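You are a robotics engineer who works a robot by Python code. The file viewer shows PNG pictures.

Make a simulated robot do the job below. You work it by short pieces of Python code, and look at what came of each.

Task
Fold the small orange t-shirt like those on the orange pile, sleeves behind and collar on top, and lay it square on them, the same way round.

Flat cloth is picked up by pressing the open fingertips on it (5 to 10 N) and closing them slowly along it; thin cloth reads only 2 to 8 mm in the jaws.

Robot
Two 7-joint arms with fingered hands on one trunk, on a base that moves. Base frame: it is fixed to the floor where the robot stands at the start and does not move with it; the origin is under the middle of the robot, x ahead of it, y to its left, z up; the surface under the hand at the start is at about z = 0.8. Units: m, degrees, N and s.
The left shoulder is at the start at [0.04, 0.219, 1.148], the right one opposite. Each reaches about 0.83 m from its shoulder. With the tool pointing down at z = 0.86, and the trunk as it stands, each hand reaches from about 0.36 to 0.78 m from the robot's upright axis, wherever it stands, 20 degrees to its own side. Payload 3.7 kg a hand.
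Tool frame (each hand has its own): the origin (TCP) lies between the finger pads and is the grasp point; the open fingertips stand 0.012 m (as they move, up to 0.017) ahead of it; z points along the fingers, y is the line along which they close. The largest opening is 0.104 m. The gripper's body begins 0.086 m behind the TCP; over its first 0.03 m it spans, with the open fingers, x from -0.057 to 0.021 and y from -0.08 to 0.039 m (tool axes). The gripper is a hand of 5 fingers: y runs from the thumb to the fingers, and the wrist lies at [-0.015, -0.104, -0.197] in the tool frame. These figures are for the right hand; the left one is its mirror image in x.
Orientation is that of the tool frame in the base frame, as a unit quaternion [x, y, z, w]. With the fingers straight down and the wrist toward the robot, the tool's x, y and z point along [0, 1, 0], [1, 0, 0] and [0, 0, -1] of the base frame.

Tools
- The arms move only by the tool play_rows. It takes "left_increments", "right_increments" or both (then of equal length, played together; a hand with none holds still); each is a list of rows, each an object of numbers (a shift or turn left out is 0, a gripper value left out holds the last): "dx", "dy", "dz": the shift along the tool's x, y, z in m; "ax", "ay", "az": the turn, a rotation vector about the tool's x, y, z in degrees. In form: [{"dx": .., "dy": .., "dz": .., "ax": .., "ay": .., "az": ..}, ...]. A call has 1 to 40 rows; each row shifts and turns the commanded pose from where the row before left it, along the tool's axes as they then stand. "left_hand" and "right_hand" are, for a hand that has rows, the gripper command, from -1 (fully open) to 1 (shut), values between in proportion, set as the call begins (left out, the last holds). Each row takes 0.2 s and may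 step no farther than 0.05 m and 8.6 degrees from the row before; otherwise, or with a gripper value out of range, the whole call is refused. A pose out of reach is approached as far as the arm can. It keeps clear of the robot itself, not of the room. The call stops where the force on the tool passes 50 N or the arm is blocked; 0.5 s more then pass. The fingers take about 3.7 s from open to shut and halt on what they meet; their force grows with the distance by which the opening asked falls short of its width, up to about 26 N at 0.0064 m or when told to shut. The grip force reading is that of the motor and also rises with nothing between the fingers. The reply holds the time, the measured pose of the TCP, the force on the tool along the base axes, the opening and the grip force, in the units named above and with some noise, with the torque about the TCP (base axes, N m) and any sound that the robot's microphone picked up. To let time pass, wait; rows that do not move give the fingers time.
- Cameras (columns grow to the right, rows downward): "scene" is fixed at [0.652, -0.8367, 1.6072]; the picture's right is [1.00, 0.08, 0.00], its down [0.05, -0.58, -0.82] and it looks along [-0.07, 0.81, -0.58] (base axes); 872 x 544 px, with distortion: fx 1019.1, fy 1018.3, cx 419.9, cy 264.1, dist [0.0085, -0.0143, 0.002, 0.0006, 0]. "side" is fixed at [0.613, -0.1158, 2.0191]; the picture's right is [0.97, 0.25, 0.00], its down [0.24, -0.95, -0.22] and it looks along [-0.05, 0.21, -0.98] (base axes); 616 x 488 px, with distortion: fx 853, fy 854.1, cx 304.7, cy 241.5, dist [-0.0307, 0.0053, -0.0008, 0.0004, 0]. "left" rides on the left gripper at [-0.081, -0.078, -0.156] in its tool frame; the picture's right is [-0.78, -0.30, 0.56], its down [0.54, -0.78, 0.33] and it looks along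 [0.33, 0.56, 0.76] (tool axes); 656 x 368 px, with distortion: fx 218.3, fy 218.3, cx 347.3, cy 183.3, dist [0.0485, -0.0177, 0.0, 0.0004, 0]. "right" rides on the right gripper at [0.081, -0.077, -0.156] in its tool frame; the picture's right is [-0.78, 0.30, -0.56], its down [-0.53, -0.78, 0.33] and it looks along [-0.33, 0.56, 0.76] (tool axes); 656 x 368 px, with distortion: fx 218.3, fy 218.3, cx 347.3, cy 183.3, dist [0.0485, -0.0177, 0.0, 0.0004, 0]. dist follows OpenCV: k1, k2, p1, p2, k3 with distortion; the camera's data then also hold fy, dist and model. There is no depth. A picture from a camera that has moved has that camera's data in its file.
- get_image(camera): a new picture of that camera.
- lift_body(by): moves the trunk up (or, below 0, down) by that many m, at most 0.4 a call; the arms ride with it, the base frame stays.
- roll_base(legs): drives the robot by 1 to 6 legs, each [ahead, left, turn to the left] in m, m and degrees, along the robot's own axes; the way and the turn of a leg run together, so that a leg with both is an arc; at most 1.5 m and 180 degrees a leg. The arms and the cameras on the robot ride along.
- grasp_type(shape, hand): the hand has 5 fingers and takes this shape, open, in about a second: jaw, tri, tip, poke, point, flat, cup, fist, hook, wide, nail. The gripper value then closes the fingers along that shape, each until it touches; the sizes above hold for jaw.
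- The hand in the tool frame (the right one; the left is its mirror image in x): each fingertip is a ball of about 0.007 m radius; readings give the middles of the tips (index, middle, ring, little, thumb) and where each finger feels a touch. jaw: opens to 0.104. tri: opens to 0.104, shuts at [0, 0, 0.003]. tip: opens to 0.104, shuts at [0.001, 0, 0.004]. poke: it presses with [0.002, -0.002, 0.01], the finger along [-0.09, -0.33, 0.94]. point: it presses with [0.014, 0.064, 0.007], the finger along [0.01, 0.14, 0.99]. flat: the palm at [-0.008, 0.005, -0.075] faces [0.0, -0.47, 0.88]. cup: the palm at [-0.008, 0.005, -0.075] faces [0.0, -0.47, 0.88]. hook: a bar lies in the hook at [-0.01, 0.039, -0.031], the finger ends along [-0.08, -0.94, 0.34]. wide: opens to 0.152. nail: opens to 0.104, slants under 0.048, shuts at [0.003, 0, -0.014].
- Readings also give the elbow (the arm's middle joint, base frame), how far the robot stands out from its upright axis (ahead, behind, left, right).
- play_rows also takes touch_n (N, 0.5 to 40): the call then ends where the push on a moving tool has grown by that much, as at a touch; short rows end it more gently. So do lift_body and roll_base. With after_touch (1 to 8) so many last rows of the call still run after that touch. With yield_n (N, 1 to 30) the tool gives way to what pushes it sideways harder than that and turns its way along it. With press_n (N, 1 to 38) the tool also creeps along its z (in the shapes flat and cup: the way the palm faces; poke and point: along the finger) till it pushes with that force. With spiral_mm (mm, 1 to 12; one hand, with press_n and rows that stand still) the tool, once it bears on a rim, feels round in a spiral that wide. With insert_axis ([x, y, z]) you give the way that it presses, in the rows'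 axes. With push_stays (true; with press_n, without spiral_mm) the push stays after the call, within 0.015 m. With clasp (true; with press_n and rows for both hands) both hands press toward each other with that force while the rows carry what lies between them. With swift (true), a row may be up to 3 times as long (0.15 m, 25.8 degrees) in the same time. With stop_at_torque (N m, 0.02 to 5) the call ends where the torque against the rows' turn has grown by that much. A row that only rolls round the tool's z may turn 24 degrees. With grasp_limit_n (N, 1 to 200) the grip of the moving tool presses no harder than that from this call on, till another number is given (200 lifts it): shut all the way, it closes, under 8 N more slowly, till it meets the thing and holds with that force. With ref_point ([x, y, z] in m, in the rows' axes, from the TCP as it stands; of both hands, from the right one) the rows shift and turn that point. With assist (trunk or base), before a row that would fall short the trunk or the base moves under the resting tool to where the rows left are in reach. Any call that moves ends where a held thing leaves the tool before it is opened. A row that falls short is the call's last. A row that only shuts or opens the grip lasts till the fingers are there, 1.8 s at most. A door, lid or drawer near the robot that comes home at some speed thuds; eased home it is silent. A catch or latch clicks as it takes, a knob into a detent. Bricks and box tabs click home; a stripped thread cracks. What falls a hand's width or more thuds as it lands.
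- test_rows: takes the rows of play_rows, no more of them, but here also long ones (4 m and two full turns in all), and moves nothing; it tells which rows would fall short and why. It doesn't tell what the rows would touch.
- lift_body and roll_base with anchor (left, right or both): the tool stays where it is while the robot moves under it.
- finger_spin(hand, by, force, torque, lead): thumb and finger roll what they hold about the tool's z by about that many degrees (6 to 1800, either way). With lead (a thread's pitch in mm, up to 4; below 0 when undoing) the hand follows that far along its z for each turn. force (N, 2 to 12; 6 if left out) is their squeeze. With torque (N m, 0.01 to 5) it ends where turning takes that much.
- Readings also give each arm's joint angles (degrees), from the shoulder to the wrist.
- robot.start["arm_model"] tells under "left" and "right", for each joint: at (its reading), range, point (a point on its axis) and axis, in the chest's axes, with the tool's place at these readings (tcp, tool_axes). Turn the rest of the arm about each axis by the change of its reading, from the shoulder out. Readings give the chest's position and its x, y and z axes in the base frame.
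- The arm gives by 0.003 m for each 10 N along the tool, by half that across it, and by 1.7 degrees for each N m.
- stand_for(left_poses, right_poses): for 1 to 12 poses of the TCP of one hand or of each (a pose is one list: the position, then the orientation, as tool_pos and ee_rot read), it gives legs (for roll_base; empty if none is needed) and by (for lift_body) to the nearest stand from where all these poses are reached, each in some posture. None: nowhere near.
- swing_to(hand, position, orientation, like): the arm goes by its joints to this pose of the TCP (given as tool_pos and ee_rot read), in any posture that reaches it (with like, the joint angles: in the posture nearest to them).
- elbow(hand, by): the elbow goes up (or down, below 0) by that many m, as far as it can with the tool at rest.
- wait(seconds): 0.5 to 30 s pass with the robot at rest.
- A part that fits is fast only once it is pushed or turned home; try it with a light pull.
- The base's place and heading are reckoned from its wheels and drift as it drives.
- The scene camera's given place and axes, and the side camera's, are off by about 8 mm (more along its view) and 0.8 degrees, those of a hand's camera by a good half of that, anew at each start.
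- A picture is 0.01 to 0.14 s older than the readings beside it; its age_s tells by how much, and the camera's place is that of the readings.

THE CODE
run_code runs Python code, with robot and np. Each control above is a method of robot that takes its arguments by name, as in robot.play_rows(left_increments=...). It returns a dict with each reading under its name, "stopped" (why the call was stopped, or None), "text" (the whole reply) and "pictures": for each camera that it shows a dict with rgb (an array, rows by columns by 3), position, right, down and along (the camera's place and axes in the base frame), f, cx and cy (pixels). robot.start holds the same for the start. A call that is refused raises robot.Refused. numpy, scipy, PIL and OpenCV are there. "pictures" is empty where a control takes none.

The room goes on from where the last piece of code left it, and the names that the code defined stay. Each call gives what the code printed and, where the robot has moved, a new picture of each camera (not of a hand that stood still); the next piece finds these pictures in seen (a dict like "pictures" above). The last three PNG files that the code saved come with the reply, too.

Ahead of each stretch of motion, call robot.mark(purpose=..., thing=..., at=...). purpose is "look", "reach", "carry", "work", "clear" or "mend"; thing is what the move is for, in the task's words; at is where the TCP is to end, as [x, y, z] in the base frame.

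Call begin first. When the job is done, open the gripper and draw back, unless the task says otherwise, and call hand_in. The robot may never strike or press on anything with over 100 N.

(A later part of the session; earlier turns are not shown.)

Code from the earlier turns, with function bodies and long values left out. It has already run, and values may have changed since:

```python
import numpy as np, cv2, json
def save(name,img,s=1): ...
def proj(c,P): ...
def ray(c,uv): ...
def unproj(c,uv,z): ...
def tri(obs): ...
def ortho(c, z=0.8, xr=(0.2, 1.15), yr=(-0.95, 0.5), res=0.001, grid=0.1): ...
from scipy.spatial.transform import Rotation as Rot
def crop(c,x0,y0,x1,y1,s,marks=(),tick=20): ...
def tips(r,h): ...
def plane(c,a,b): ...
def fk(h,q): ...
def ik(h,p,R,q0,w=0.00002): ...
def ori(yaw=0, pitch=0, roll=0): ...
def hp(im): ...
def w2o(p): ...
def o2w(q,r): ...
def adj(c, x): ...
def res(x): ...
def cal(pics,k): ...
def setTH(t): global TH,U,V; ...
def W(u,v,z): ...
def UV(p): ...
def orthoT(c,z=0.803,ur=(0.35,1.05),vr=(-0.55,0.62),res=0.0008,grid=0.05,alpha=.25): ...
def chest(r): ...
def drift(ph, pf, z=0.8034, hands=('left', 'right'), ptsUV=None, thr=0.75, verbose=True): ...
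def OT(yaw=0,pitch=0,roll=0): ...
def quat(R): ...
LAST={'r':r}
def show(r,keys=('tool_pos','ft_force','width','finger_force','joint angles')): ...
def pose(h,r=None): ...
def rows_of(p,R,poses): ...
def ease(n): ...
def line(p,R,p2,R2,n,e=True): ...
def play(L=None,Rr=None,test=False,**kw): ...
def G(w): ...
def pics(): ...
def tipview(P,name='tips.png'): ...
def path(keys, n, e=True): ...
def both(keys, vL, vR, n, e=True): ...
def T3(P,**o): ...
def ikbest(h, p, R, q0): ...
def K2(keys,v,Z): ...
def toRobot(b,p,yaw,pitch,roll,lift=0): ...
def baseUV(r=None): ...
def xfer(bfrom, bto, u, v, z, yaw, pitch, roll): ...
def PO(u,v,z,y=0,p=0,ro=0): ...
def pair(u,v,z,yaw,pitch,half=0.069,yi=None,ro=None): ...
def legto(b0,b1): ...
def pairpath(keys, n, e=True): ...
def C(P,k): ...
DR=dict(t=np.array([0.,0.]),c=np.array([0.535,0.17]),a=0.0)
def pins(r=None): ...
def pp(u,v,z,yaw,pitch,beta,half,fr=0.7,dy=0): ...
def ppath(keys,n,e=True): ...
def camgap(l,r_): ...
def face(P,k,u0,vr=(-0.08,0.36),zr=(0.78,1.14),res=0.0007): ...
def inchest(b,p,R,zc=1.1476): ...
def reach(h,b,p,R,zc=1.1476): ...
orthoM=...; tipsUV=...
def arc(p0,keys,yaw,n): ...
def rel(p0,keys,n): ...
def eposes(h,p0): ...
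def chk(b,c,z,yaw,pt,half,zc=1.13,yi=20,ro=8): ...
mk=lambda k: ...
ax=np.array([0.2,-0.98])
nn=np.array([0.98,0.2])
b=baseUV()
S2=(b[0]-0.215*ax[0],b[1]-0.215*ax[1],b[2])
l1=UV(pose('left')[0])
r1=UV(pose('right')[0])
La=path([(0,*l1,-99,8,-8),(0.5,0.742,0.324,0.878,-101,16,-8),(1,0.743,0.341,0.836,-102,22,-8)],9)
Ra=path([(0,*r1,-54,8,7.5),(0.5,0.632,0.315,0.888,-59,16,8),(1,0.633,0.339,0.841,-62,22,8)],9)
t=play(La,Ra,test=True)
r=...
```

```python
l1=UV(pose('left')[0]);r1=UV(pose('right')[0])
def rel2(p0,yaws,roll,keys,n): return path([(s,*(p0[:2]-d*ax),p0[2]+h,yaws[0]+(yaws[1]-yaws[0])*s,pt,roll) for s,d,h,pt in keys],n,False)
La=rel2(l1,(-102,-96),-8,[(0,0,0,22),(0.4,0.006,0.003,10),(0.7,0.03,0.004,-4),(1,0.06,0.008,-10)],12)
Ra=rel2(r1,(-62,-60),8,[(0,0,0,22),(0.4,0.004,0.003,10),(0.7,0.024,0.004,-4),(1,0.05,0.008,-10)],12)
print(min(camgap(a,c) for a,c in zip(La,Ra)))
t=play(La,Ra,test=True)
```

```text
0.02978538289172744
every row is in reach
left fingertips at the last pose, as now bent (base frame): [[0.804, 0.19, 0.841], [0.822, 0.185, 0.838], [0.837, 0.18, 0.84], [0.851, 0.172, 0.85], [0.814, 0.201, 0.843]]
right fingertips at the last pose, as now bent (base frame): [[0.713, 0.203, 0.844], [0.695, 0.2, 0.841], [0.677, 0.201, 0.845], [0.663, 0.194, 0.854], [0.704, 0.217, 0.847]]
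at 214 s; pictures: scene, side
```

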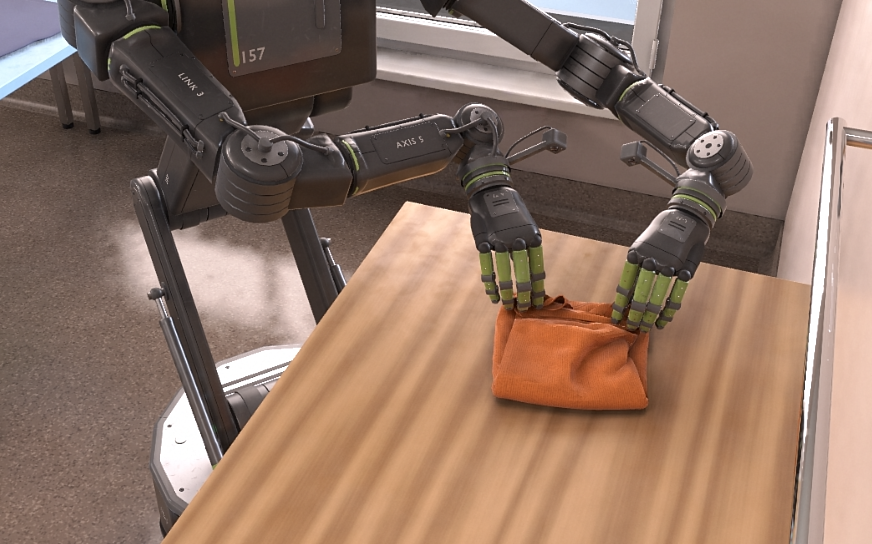

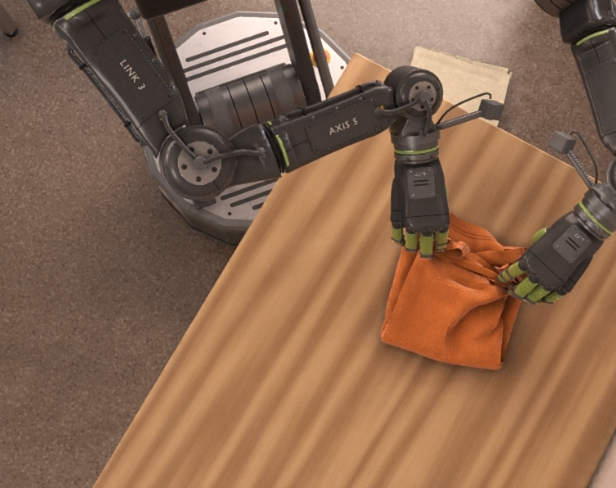

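```python
def rel2(p0,yaws,roll,sp,keys,n): return path([(s,*(p0[:2]-d*ax+sp*s*nn),p0[2]+h,yaws[0]+(yaws[1]-yaws[0])*s,pt,roll) for s,d,h,pt in keys],n,False)
La=rel2(l1,(-102,-101),-8,0.008,[(0,0,0,22),(0.4,0.006,0.002,11),(0.7,0.03,0.002,0),(1,0.062,0.005,-3)],12)
Ra=rel2(r1,(-62,-55),8,-0.002,[(0,0,0,22),(0.4,0.004,0.002,11),(0.7,0.025,0.002,0),(1,0.052,0.005,-3)],12)
g=min(camgap(a,c) for a,c in zip(La,Ra));print(g)
t=play(La,Ra,test=True)
if 'every row is in reach' in t['text'] and g>0.058:
    r=play(La,Ra,left_hand=G(0.035),right_hand=G(0.035))
    P=pics();tipview(P,'b.png')
    save('a.png',orthoM('side',0.812,(0.50,0.90),(0.05,0.52),0.0006))
    save('c.png',crop(P['scene'],470,270,690,430,5))
```

```text
0.06812908515443271
every row is in reach
left fingertips at the last pose, as now bent (base frame): [[0.812, 0.192, 0.838], [0.83, 0.185, 0.835], [0.844, 0.179, 0.837], [0.857, 0.171, 0.847], [0.823, 0.202, 0.839]]
right fingertips at the last pose, as now bent (base frame): [[0.712, 0.206, 0.842], [0.694, 0.2, 0.839], [0.676, 0.201, 0.842], [0.662, 0.193, 0.852], [0.701, 0.219, 0.843]]
t 217.0 stopped None
left uvz [0.7386 0.4037 0.8416] ypr [-100.9   -2.6   -8.1] F [-0.3 -0.1 -0.1] w 0.0344 gf 0.0 q [59, 48, -54, 76, 95, -73, -39]
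right uvz [0.6208 0.3906 0.8456] ypr [-55.1  -2.7   8.3] F [ 0.3 -0.   0.1] w 0.0358 gf 0.0 q [72, -10, -87, 82, 36, -94, 104]
at 217 s; pictures: scene, right, left, side, b.png, a.png, c.png
```

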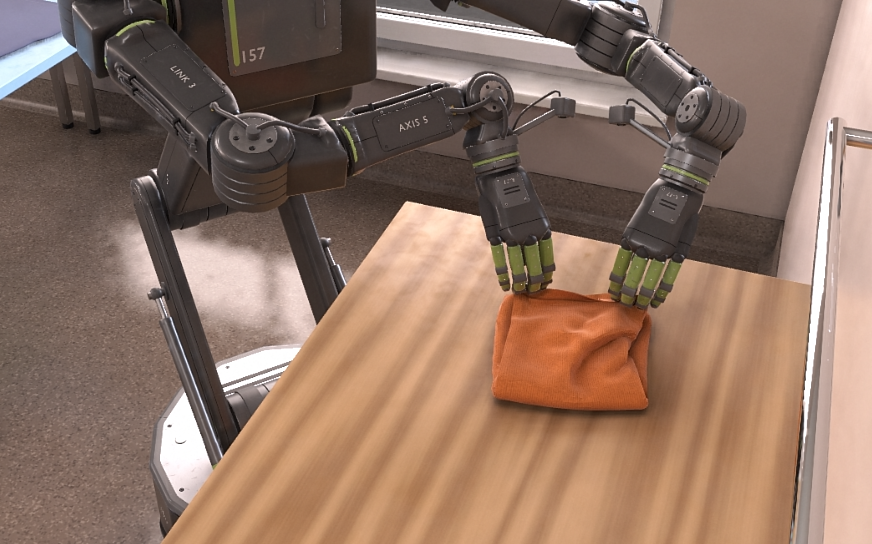

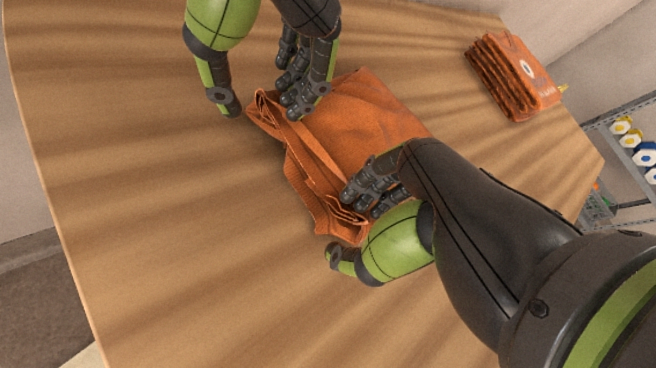

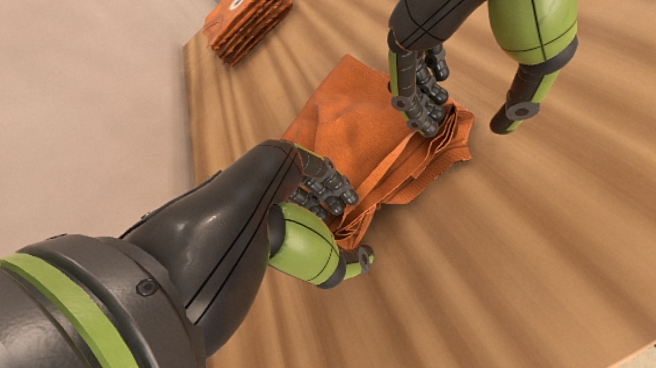

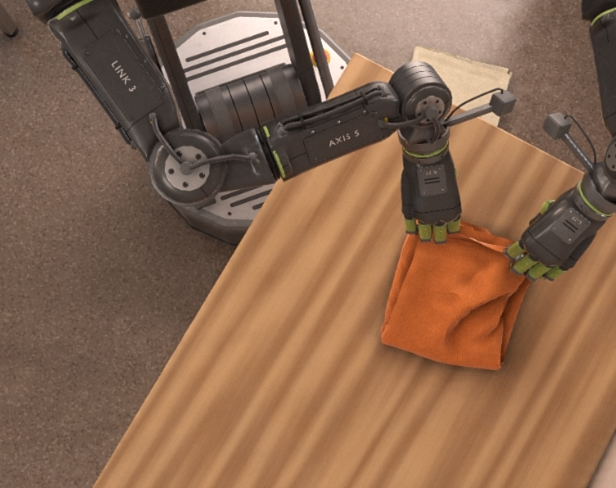

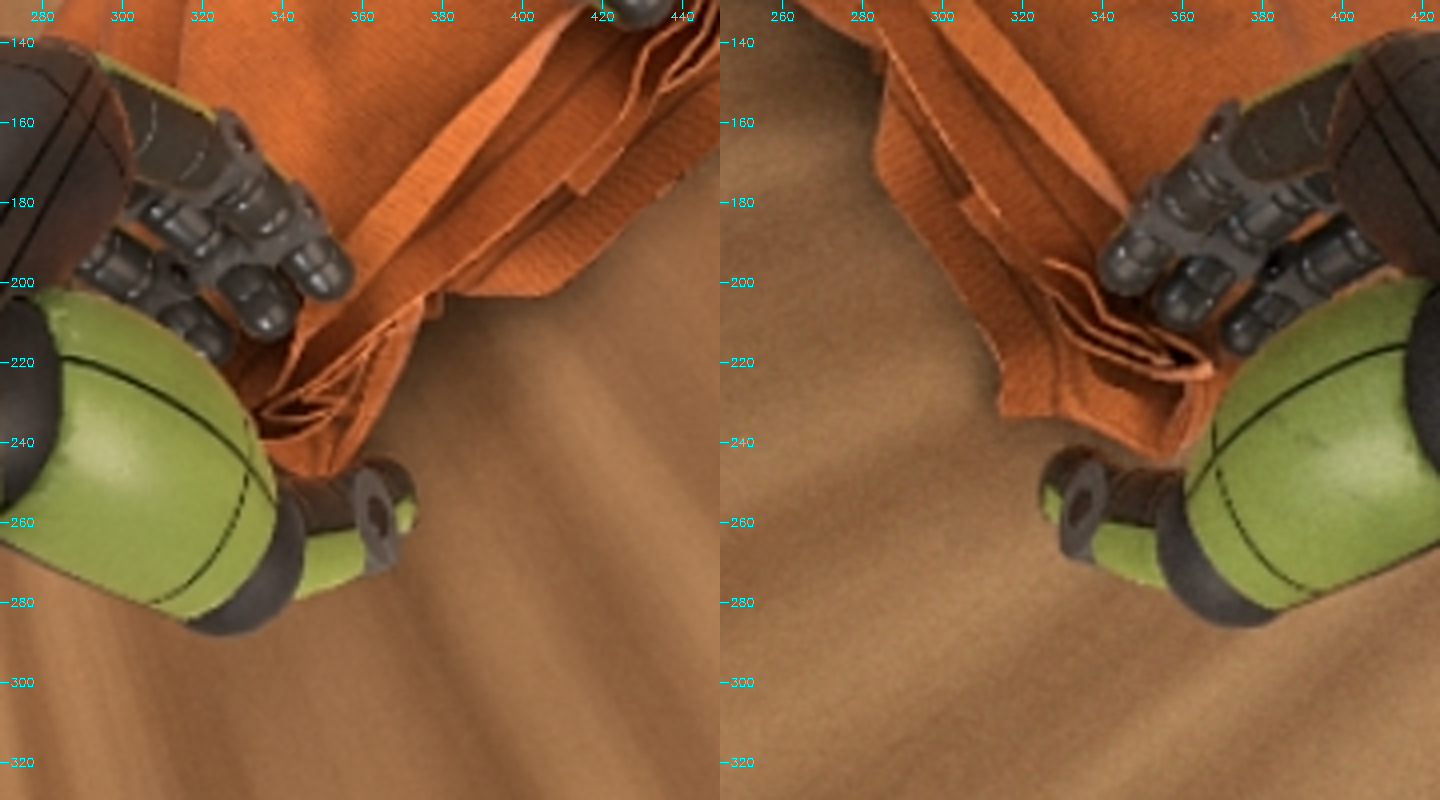

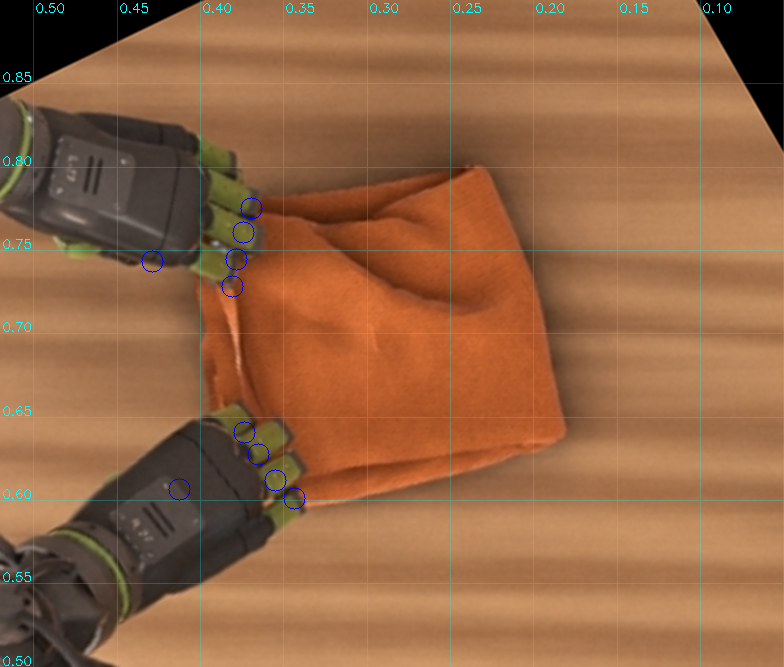

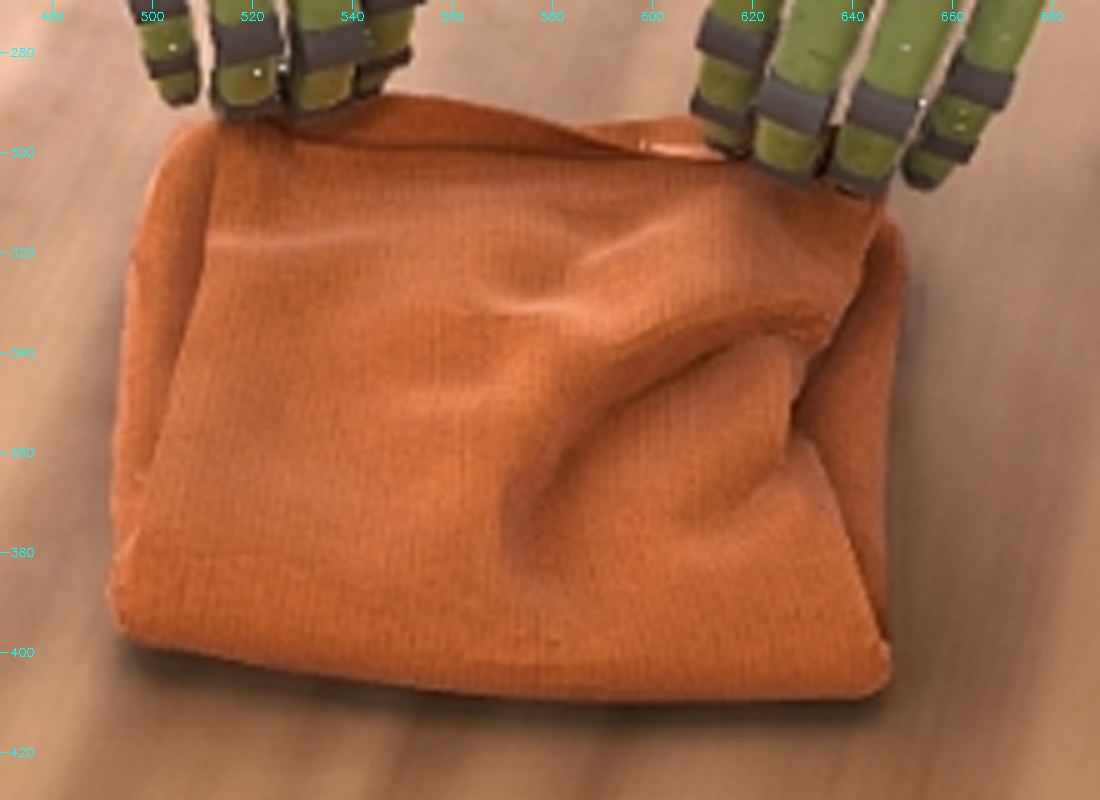

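```python
save('a.png',crop(P['left'],300,80,500,280,5))
save('b.png',crop(P['right'],220,70,420,270,5))
save('c.png',np.hstack([orthoM('left',0.804,(0.55,0.82),(0.28,0.46),0.0003),orthoM('right',0.804,(0.55,0.82),(0.28,0.46),0.0003)]))
```

```text
at 217 s; pictures: a.png, b.png, c.png
```

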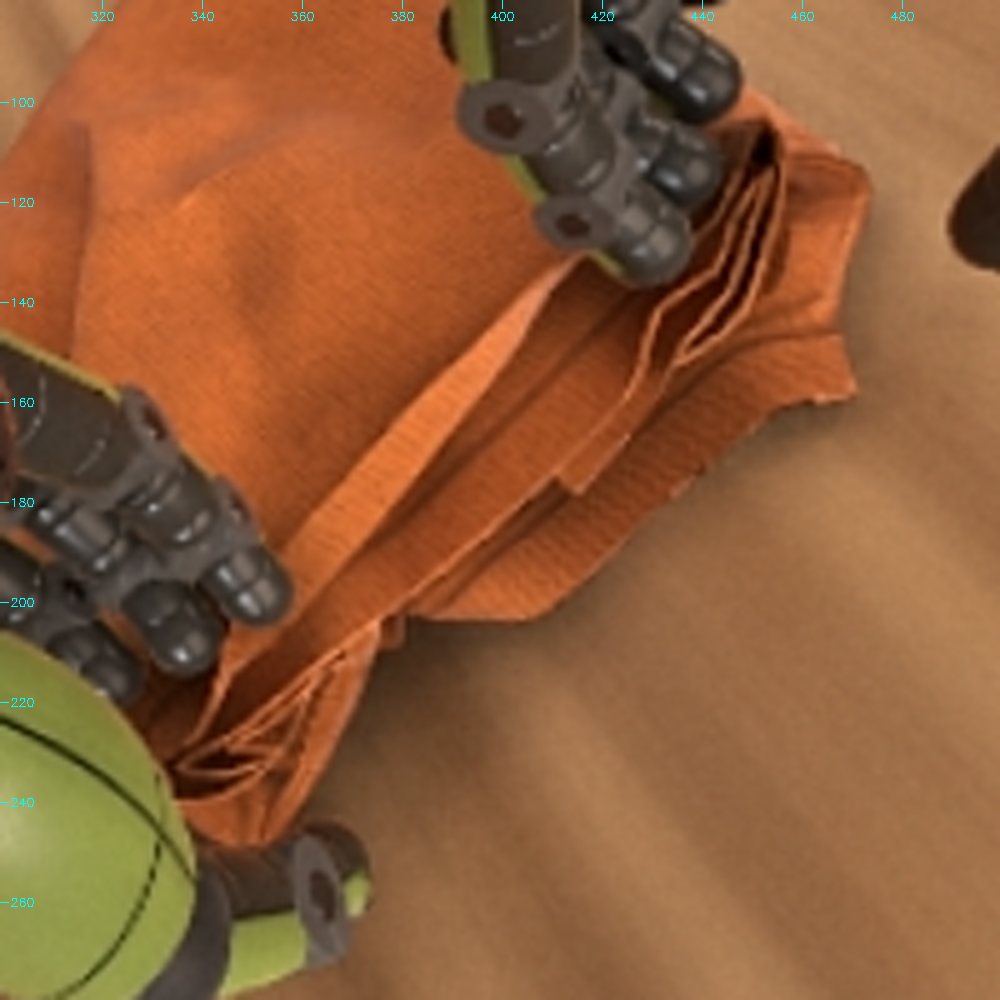

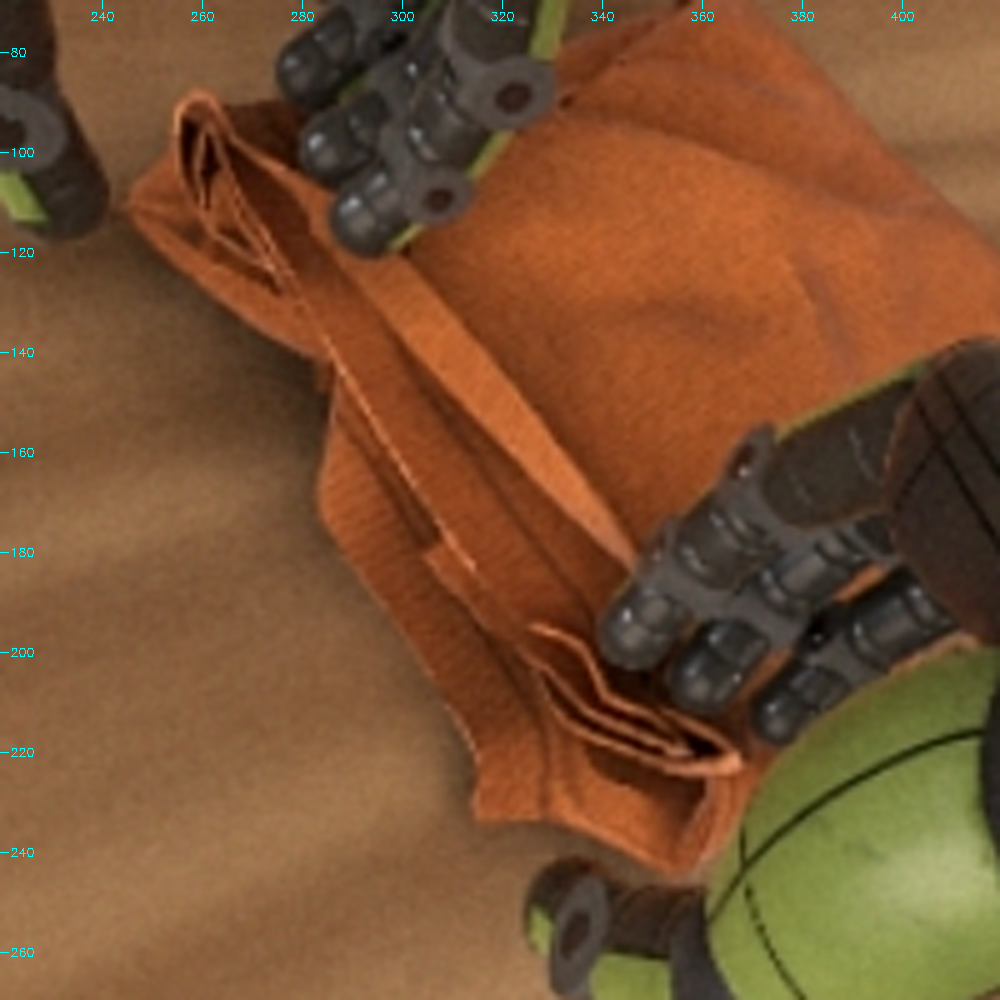

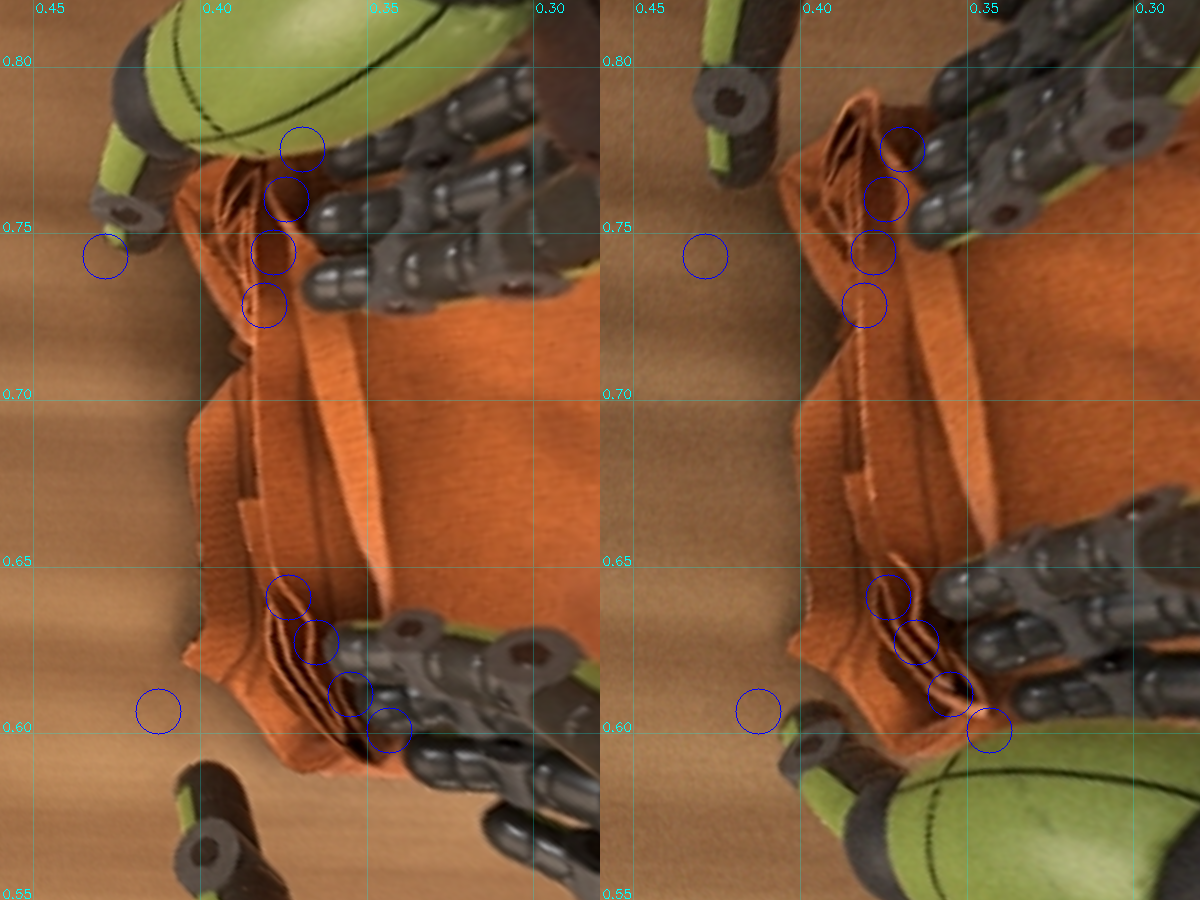

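```python
for nm,a,c in [('collar tip2',(470.5,158),(314.5,233.5)),('sh corner2',(474,116),(355,244)),('hem corner2',(453,105),(367,222)),('flap2 inner',(415.5,178),(305,181)),('hem corner1',(333,234),(259,88)),('sh corner1',(350,248),(246,110)),('notch',(379,203),(285,142)),('bump',(408,203),(283.5,171))]:
    print(nm,end=' ');T3(P,left=a,right=c)
print('fold2',end=' ');T3(P,scene=(492,391),side=(381,342))
print('fold1',end=' ');T3(P,scene=(647,404),side=(499,369))
```

```text
collar tip2 [0.6251 0.4082 0.8135] [[-0.5, -0.5], [-0.5, 0.3]]
sh corner2 [0.597  0.3804 0.819 ] [[-0.8, -0.8], [-0.8, 0.5]]
hem corner2 [0.6105 0.3711 0.8415] [[-1.2, -1.4], [-1.4, 0.8]]
flap2 inner [0.6718 0.3964 0.8241] [[-0.8, -0.9], [-1.0, 0.6]]
hem corner1 [0.7547 0.4038 0.8515] [[-0.9, -1.2], [-1.3, 0.6]]
sh corner1 [0.7572 0.4115 0.8215] [[-0.4, -0.5], [-0.6, 0.2]]
notch [0.7106 0.3986 0.833 ] [[-0.7, -0.8], [-0.9, 0.5]]
bump [0.6907 0.4074 0.816 ] [[-1.1, -1.3], [-1.4, 0.7]]
fold2 [0.6375 0.1791 0.823 ] [[1.4, 0.0], [-1.1, -0.3]]
fold1 [0.8012 0.2302 0.8141] [[-0.8, 0.0], [0.6, 0.1]]
at 217 s; pictures: none, as the robot has not moved
```

```python
robot.mark(purpose='reach',thing='folded orange t-shirt: both shoulder corners, all layers',at=W(0.684,0.374,0.817).tolist())
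l,r_=pair(0.684,0.374,0.83,-78,10,0.059,16,8)
lT=(W(0.743,0.379,0.826),l[1]);rT=(W(0.625,0.369,0.831),r_[1])
print(camgap(lT,rT))
def via(p,R,p2,R2,n,lift):
    L=line(p,R,p2,R2,n);S=ease(n);return [(a+np.array([0,0,lift*np.sin(np.pi*s)]),B) for (a,B),s in zip(L,S)]
La=via(*pose('left'),*lT,8,0.014);Ra=via(*pose('right'),*rT,8,0.014)
g=min(camgap(a,c) for a,c in zip(La,Ra));print(g)
t=play(La,Ra,test=True)
if 'every row is in reach' in t['text'] and g>0.052:
    r=play(La,Ra,left_hand=G(0.043),right_hand=G(0.043))
    P=pics();tipview(P,'b.png')
    save('a.png',np.hstack([orthoM('left',0.808,(0.55,0.82),(0.28,0.46),0.0003),orthoM('right',0.808,(0.55,0.82),(0.28,0.46),0.0003)]))
    print(tipsUV('left').round(4),tipsUV('right').round(4))
```

```text
0.052001425477944944
0.05200142547794492
every row is in reach
left fingertips at the last pose, as now bent (base frame): [[0.802, 0.145, 0.826], [0.818, 0.139, 0.825], [0.834, 0.134, 0.827], [0.849, 0.128, 0.838], [0.825, 0.189, 0.819]]
right fingertips at the last pose, as now bent (base frame): [[0.713, 0.164, 0.832], [0.696, 0.16, 0.831], [0.679, 0.157, 0.833], [0.664, 0.154, 0.845], [0.696, 0.212, 0.824]]
t 219.0 stopped None
left uvz [0.7431 0.379  0.8259] ypr [-94.6   9.2  -5.1] F [-0.1  0.2  0.6] w 0.0407 gf 0.0 q [50, 50, -49, 80, 96, -58, -40]
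right uvz [0.6252 0.3687 0.8312] ypr [-61.5   9.4   4.8] F [-0.   0.5  0.4] w 0.0426 gf 0.0 q [71, -14, -94, 77, 27, -100, 111]
[[0.7353 0.352  0.8271]
 [0.7516 0.3496 0.8255]
 [0.7685 0.348  0.8291]
 [0.7836 0.3458 0.8394]
 [0.7452 0.4066 0.8189]] [[0.6452 0.3456 0.8332]
 [0.6297 0.3377 0.8311]
 [0.6143 0.3304 0.8342]
 [0.6006 0.323  0.8449]
 [0.6116 0.3939 0.8238]]
at 219 s; pictures: scene, right, left, side, b.png, a.png
```

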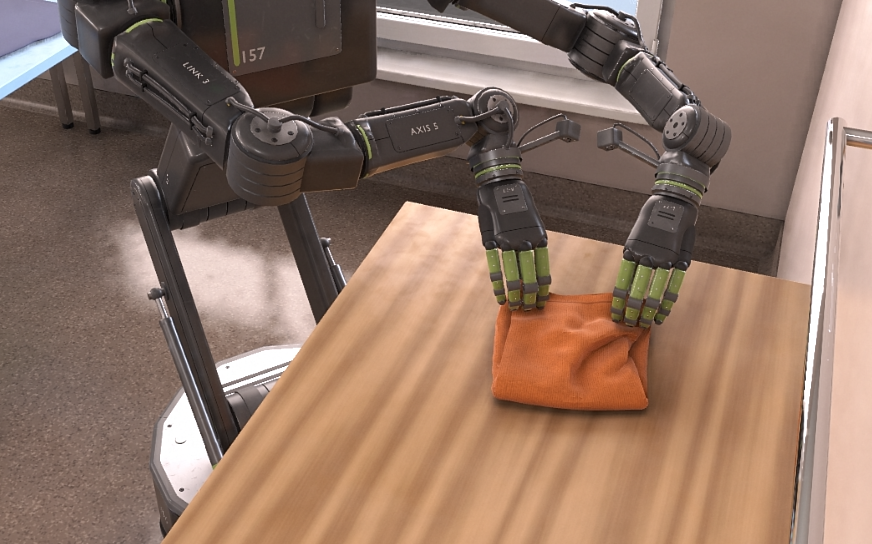

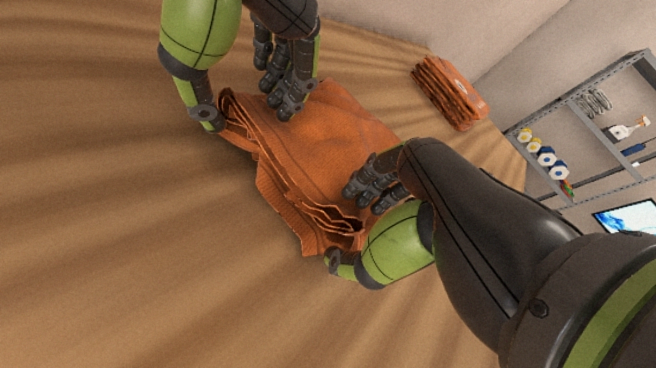

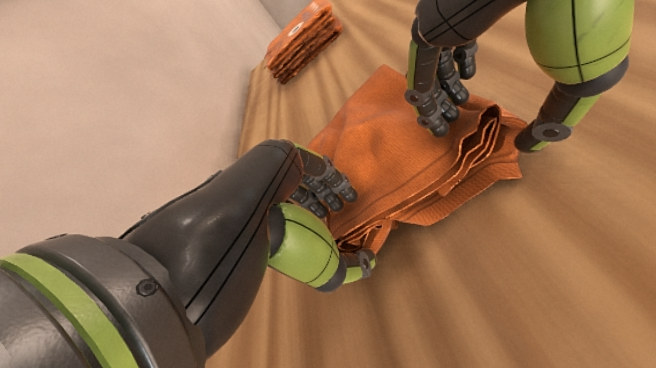

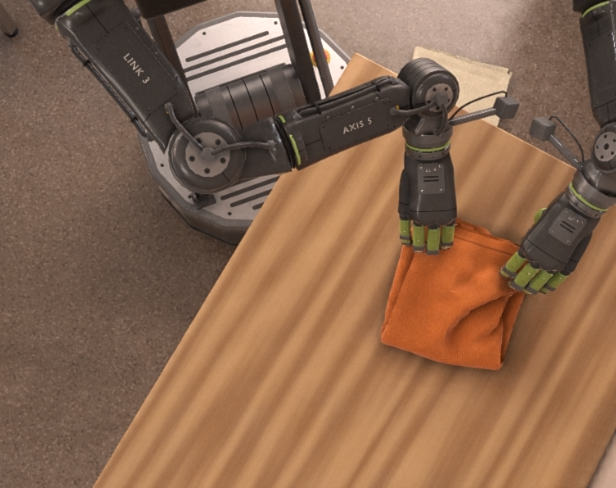

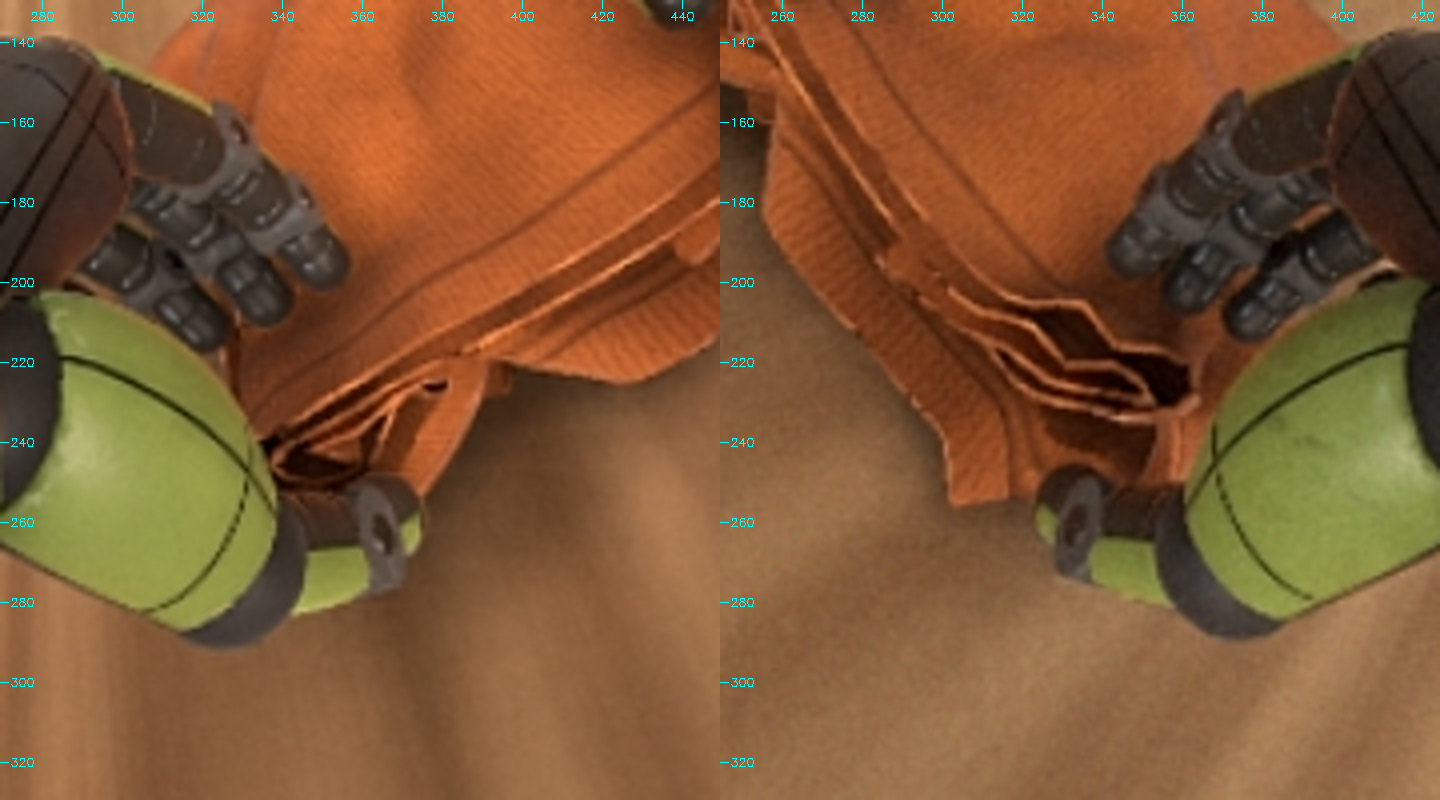

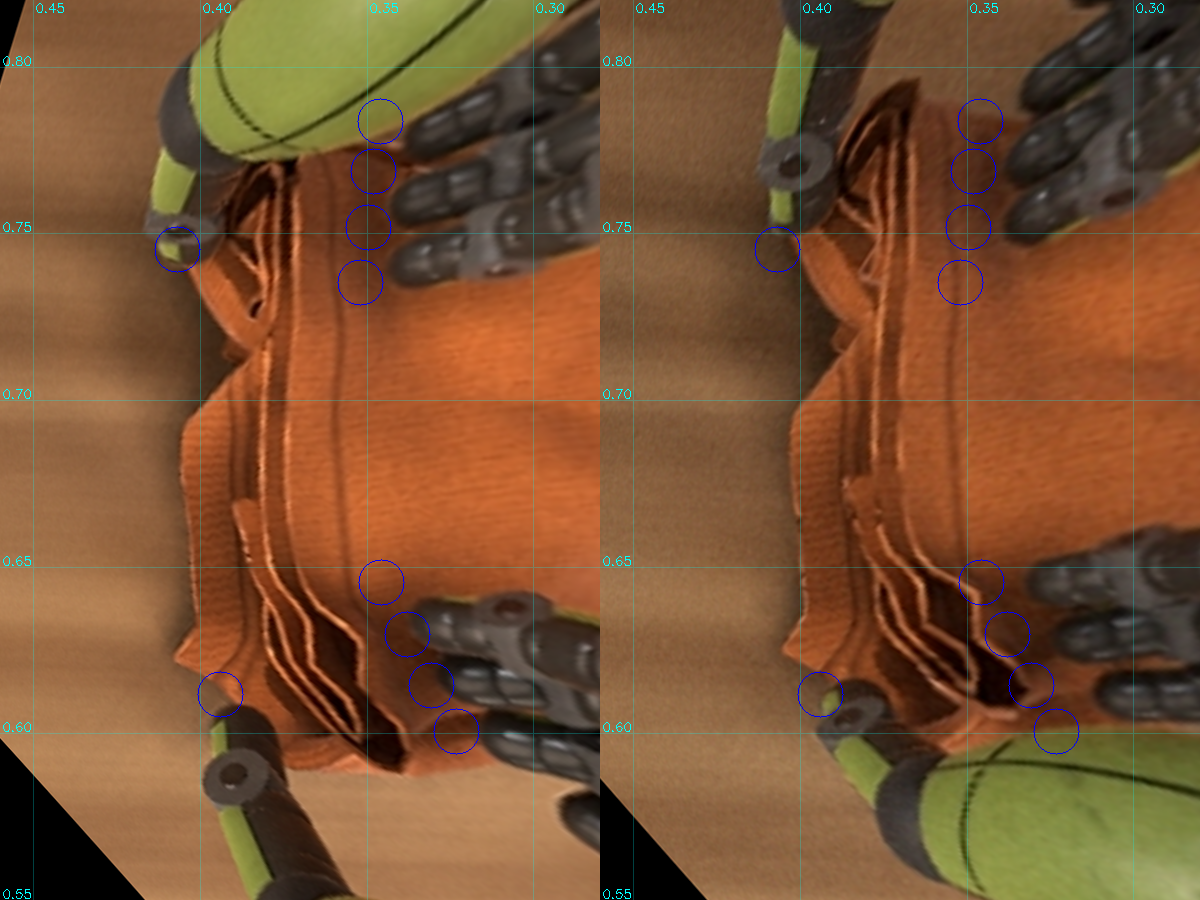

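```python
r=robot.play_rows(left_increments=[{}]*7,right_increments=[{}]*7,press_n=8);show(r)
print([l for l in r['text'].split('\n') if 'touch' in l or 'feel' in l])
print(tipsUV('left').round(4),tipsUV('right').round(4))
P=pics();tipview(P,'b.png')
```

```text
t 220.9 stopped None
left uvz [0.7414 0.3764 0.8131] ypr [-94.6   9.1  -4.8] F [0.4 2.1 7.8] w 0.0438 gf 0.0 q [49, 49, -50, 78, 96, -56, -42]
right uvz [0.6271 0.3669 0.8188] ypr [-61.8   9.5   5. ] F [-1.9  0.3  8.7] w 0.0426 gf 0.2 q [70, -15, -94, 75, 26, -98, 111]
['left_touch: [-, -, -, -, [-0.0006, -0.0329, 0.0121]]', 'right_touch: [-, -, -, -, [0.0006, -0.0326, 0.012]]']
[[0.7334 0.348  0.8147]
 [0.7499 0.347  0.8127]
 [0.7668 0.3454 0.8164]
 [0.7817 0.3433 0.8268]
 [0.7435 0.4041 0.8061]] [[0.647  0.3438 0.8208]
 [0.6318 0.3362 0.818 ]
 [0.6161 0.3287 0.8217]
 [0.6024 0.3213 0.8324]
 [0.6124 0.3928 0.8107]]
at 221 s; pictures: scene, right, left, side, b.png
```

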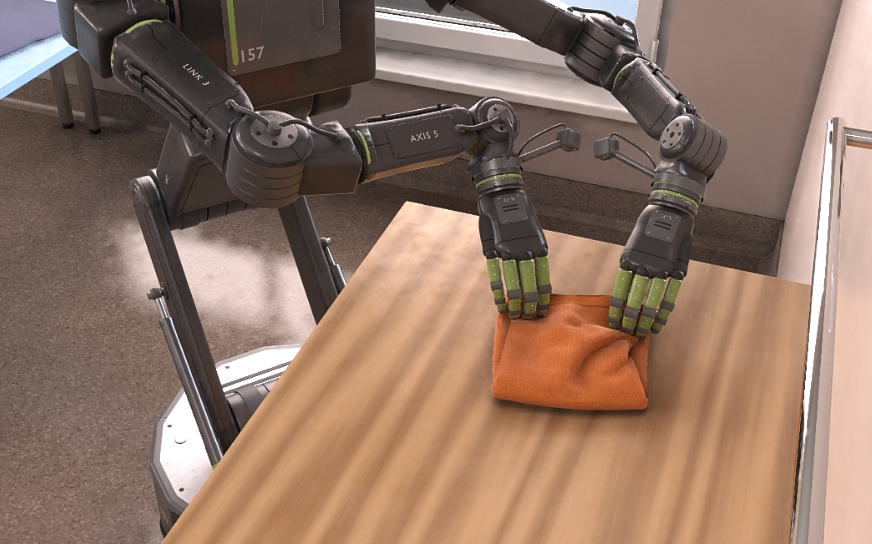

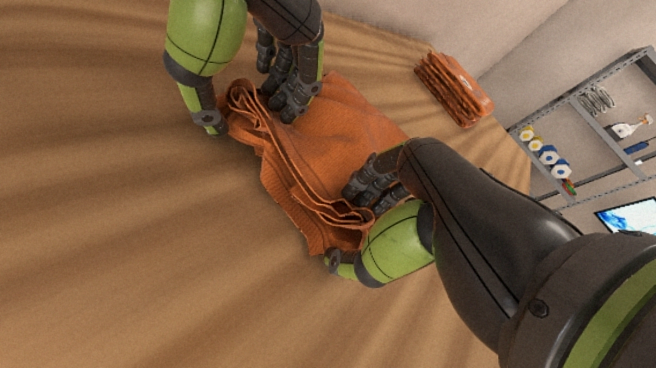

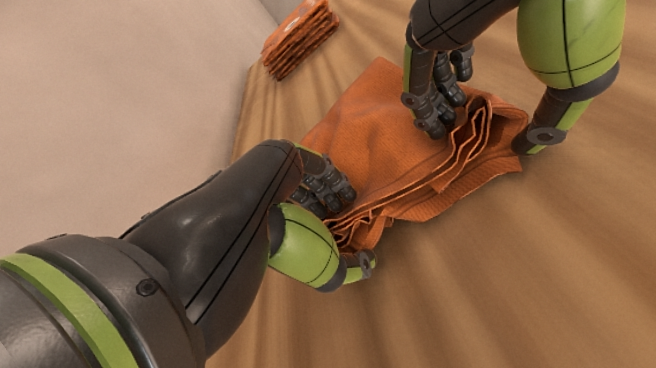

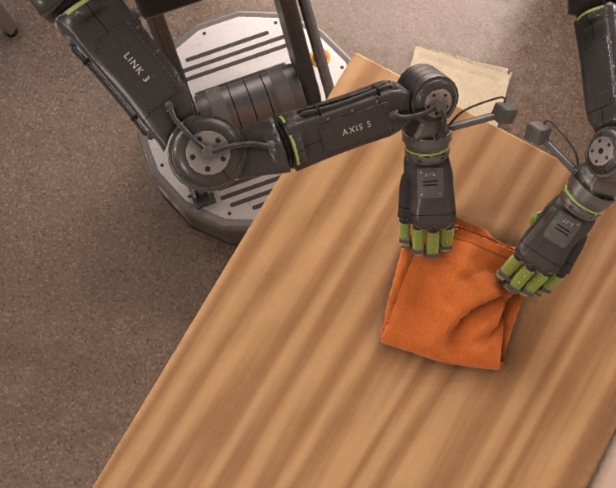

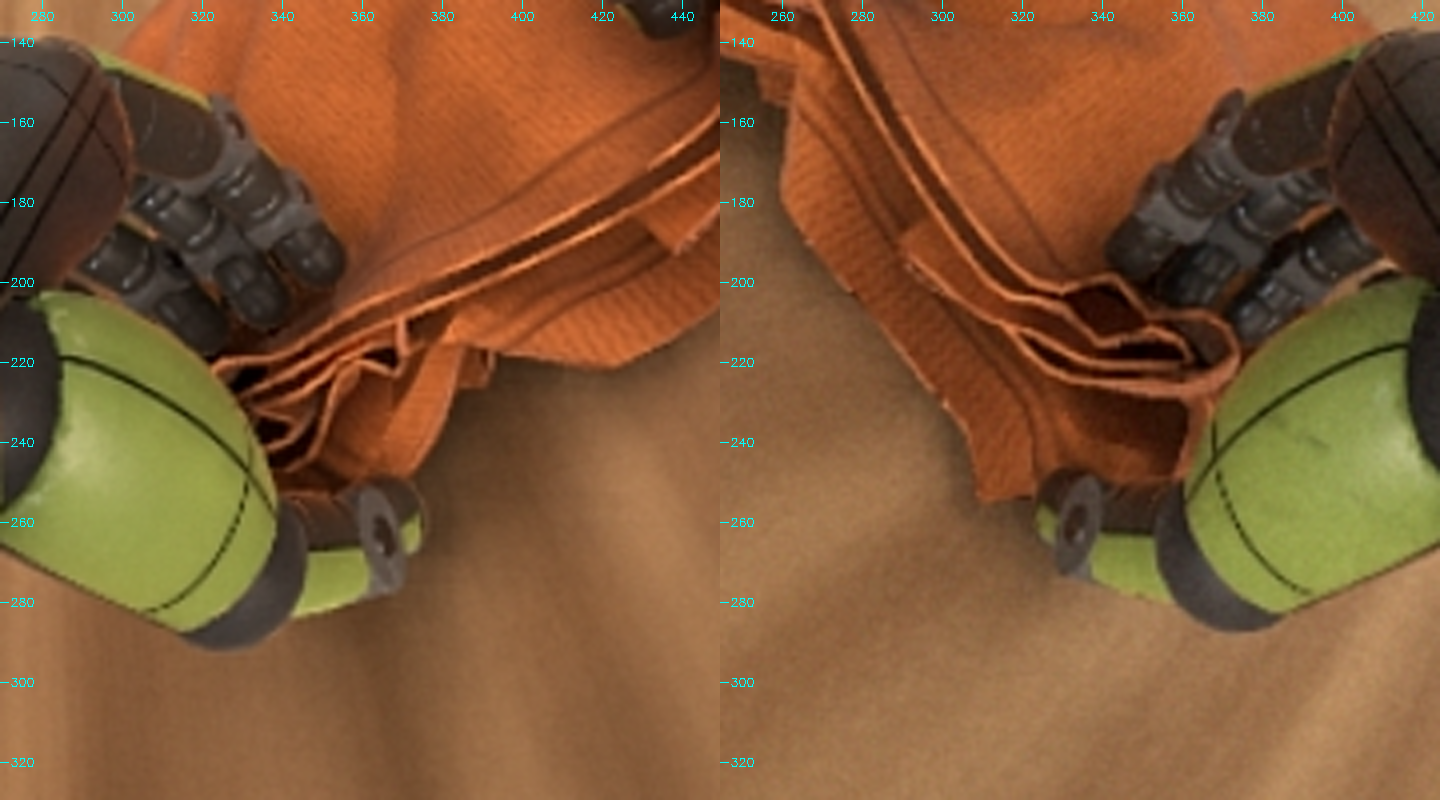

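```python
def rock(h,ang,n=3):
    p,R=pose(h);th=p+R@np.array(LAST['r'][h+'_fingertips'][4]);axis=W(nn[0],nn[1],0)
    Q=Rot.from_rotvec(axis*np.radians(ang)).as_matrix()
    return line(p,R,th+Q@(p-th),Q@R,n)
La=rock('left',5);Ra=rock('right',5)
print(UV(La[-1][0]),UV(Ra[-1][0]),camgap(La[-1],Ra[-1]))
assert La[-1][0][2]<pose('left')[0][2]
r=play(La+[La[-1]]*2,Ra+[Ra[-1]]*2,press_n=8)
print([l for l in r['text'].split('\n') if 'touch' in l or 'feel' in l])
print(tipsUV('left').round(4),tipsUV('right').round(4))
```

```text
[0.74147291 0.37591535 0.81074751] [0.62726689 0.36635943 0.81630141] 0.04687124476413945
t 222.4 stopped None
left uvz [0.7415 0.3757 0.8131] ypr [-94.1   5.1  -6.6] F [0.6 1.5 9.2] w 0.0434 gf 0.0 q [52, 47, -52, 76, 94, -60, -38]
right uvz [0.6277 0.3661 0.8183] ypr [-61.9   5.4   6.4] F [-1.1 -0.   9.4] w 0.0418 gf 0.0 q [70, -13, -92, 76, 28, -96, 110]
[]
[[0.7331 0.3478 0.8126]
 [0.7501 0.3465 0.8104]
 [0.7671 0.3447 0.8135]
 [0.7823 0.3419 0.8234]
 [0.7436 0.4052 0.8074]] [[0.6474 0.3441 0.8179]
 [0.6323 0.3355 0.8152]
 [0.6167 0.3277 0.8185]
 [0.6031 0.3195 0.8288]
 [0.6151 0.3911 0.8123]]
at 222 s; pictures: scene, right, left, side
```

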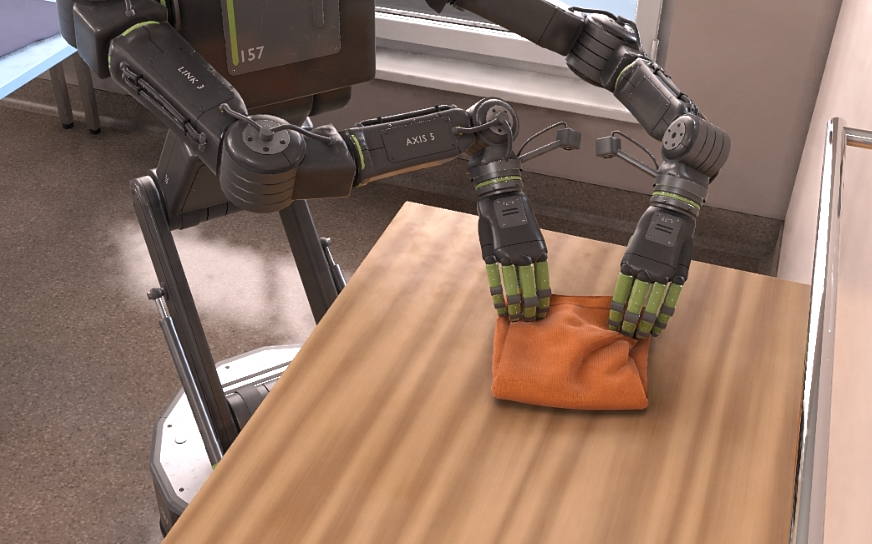

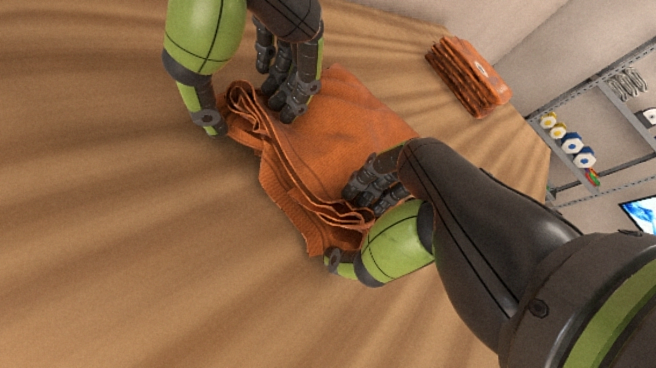

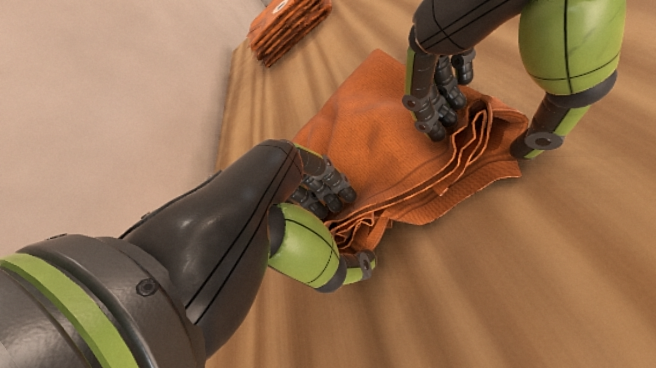

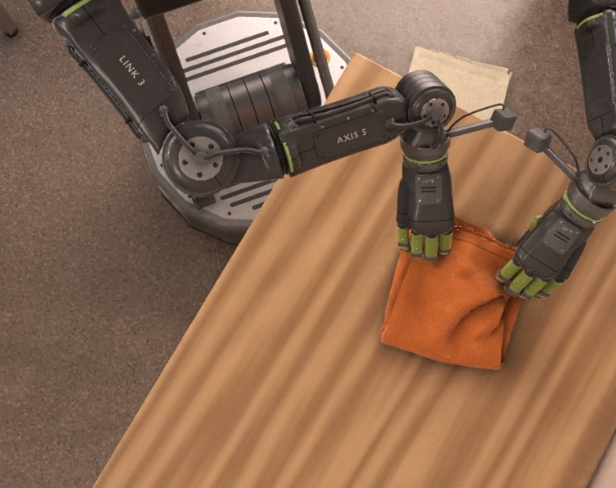

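```python
def tilt(h,angs):
    p,R=pose(h);axis=W(nn[0],nn[1],0);return [(p,Rot.from_rotvec(-axis*np.radians(a)).as_matrix()@R) for a in angs]
angs=[1.2,2.0,2.7,3.4,4.1,4.8,5.5,6.2,6.9,7.5,7.5,7.5]
r=play(tilt('left',angs),tilt('right',angs),press_n=8,left_hand=1,right_hand=1)
print([l for l in r['text'].split('\n') if 'touch' in l or 'tips' in l])
P=pics();tipview(P,'b.png')
```

```text
t 225.6 stopped None
left uvz [0.7407 0.3752 0.8143] ypr [-94.4  12.2  -4.6] F [-1.9  0.2  9. ] w 0.0002 gf 25.6 q [46, 49, -48, 79, 98, -54, -44]
right uvz [0.6279 0.3669 0.8176] ypr [-61.4  12.4   4.6] F [1.8 1.  7.1] w 0.003 gf 26.0 q [70, -16, -96, 75, 23, -99, 111]
['left_fingertips: [[-0.0053, 0.0097, 0.0055], [0.0109, 0.0099, 0.0038], [0.0277, 0.002, 0.0005], [0.043, 0.0028, -0.0125], [-0.0009, -0.0082, 0.0032]]', 'right_fingertips: [[0.0047, 0.0128, 0.0054], [-0.0112, 0.016, 0.0023], [-0.0283, 0.0074, 0.0002], [-0.0421, 0.0099, -0.0115], [-0.0006, -0.0003, 0.0029]]']
at 226 s; pictures: scene, right, left, side, b.png
```

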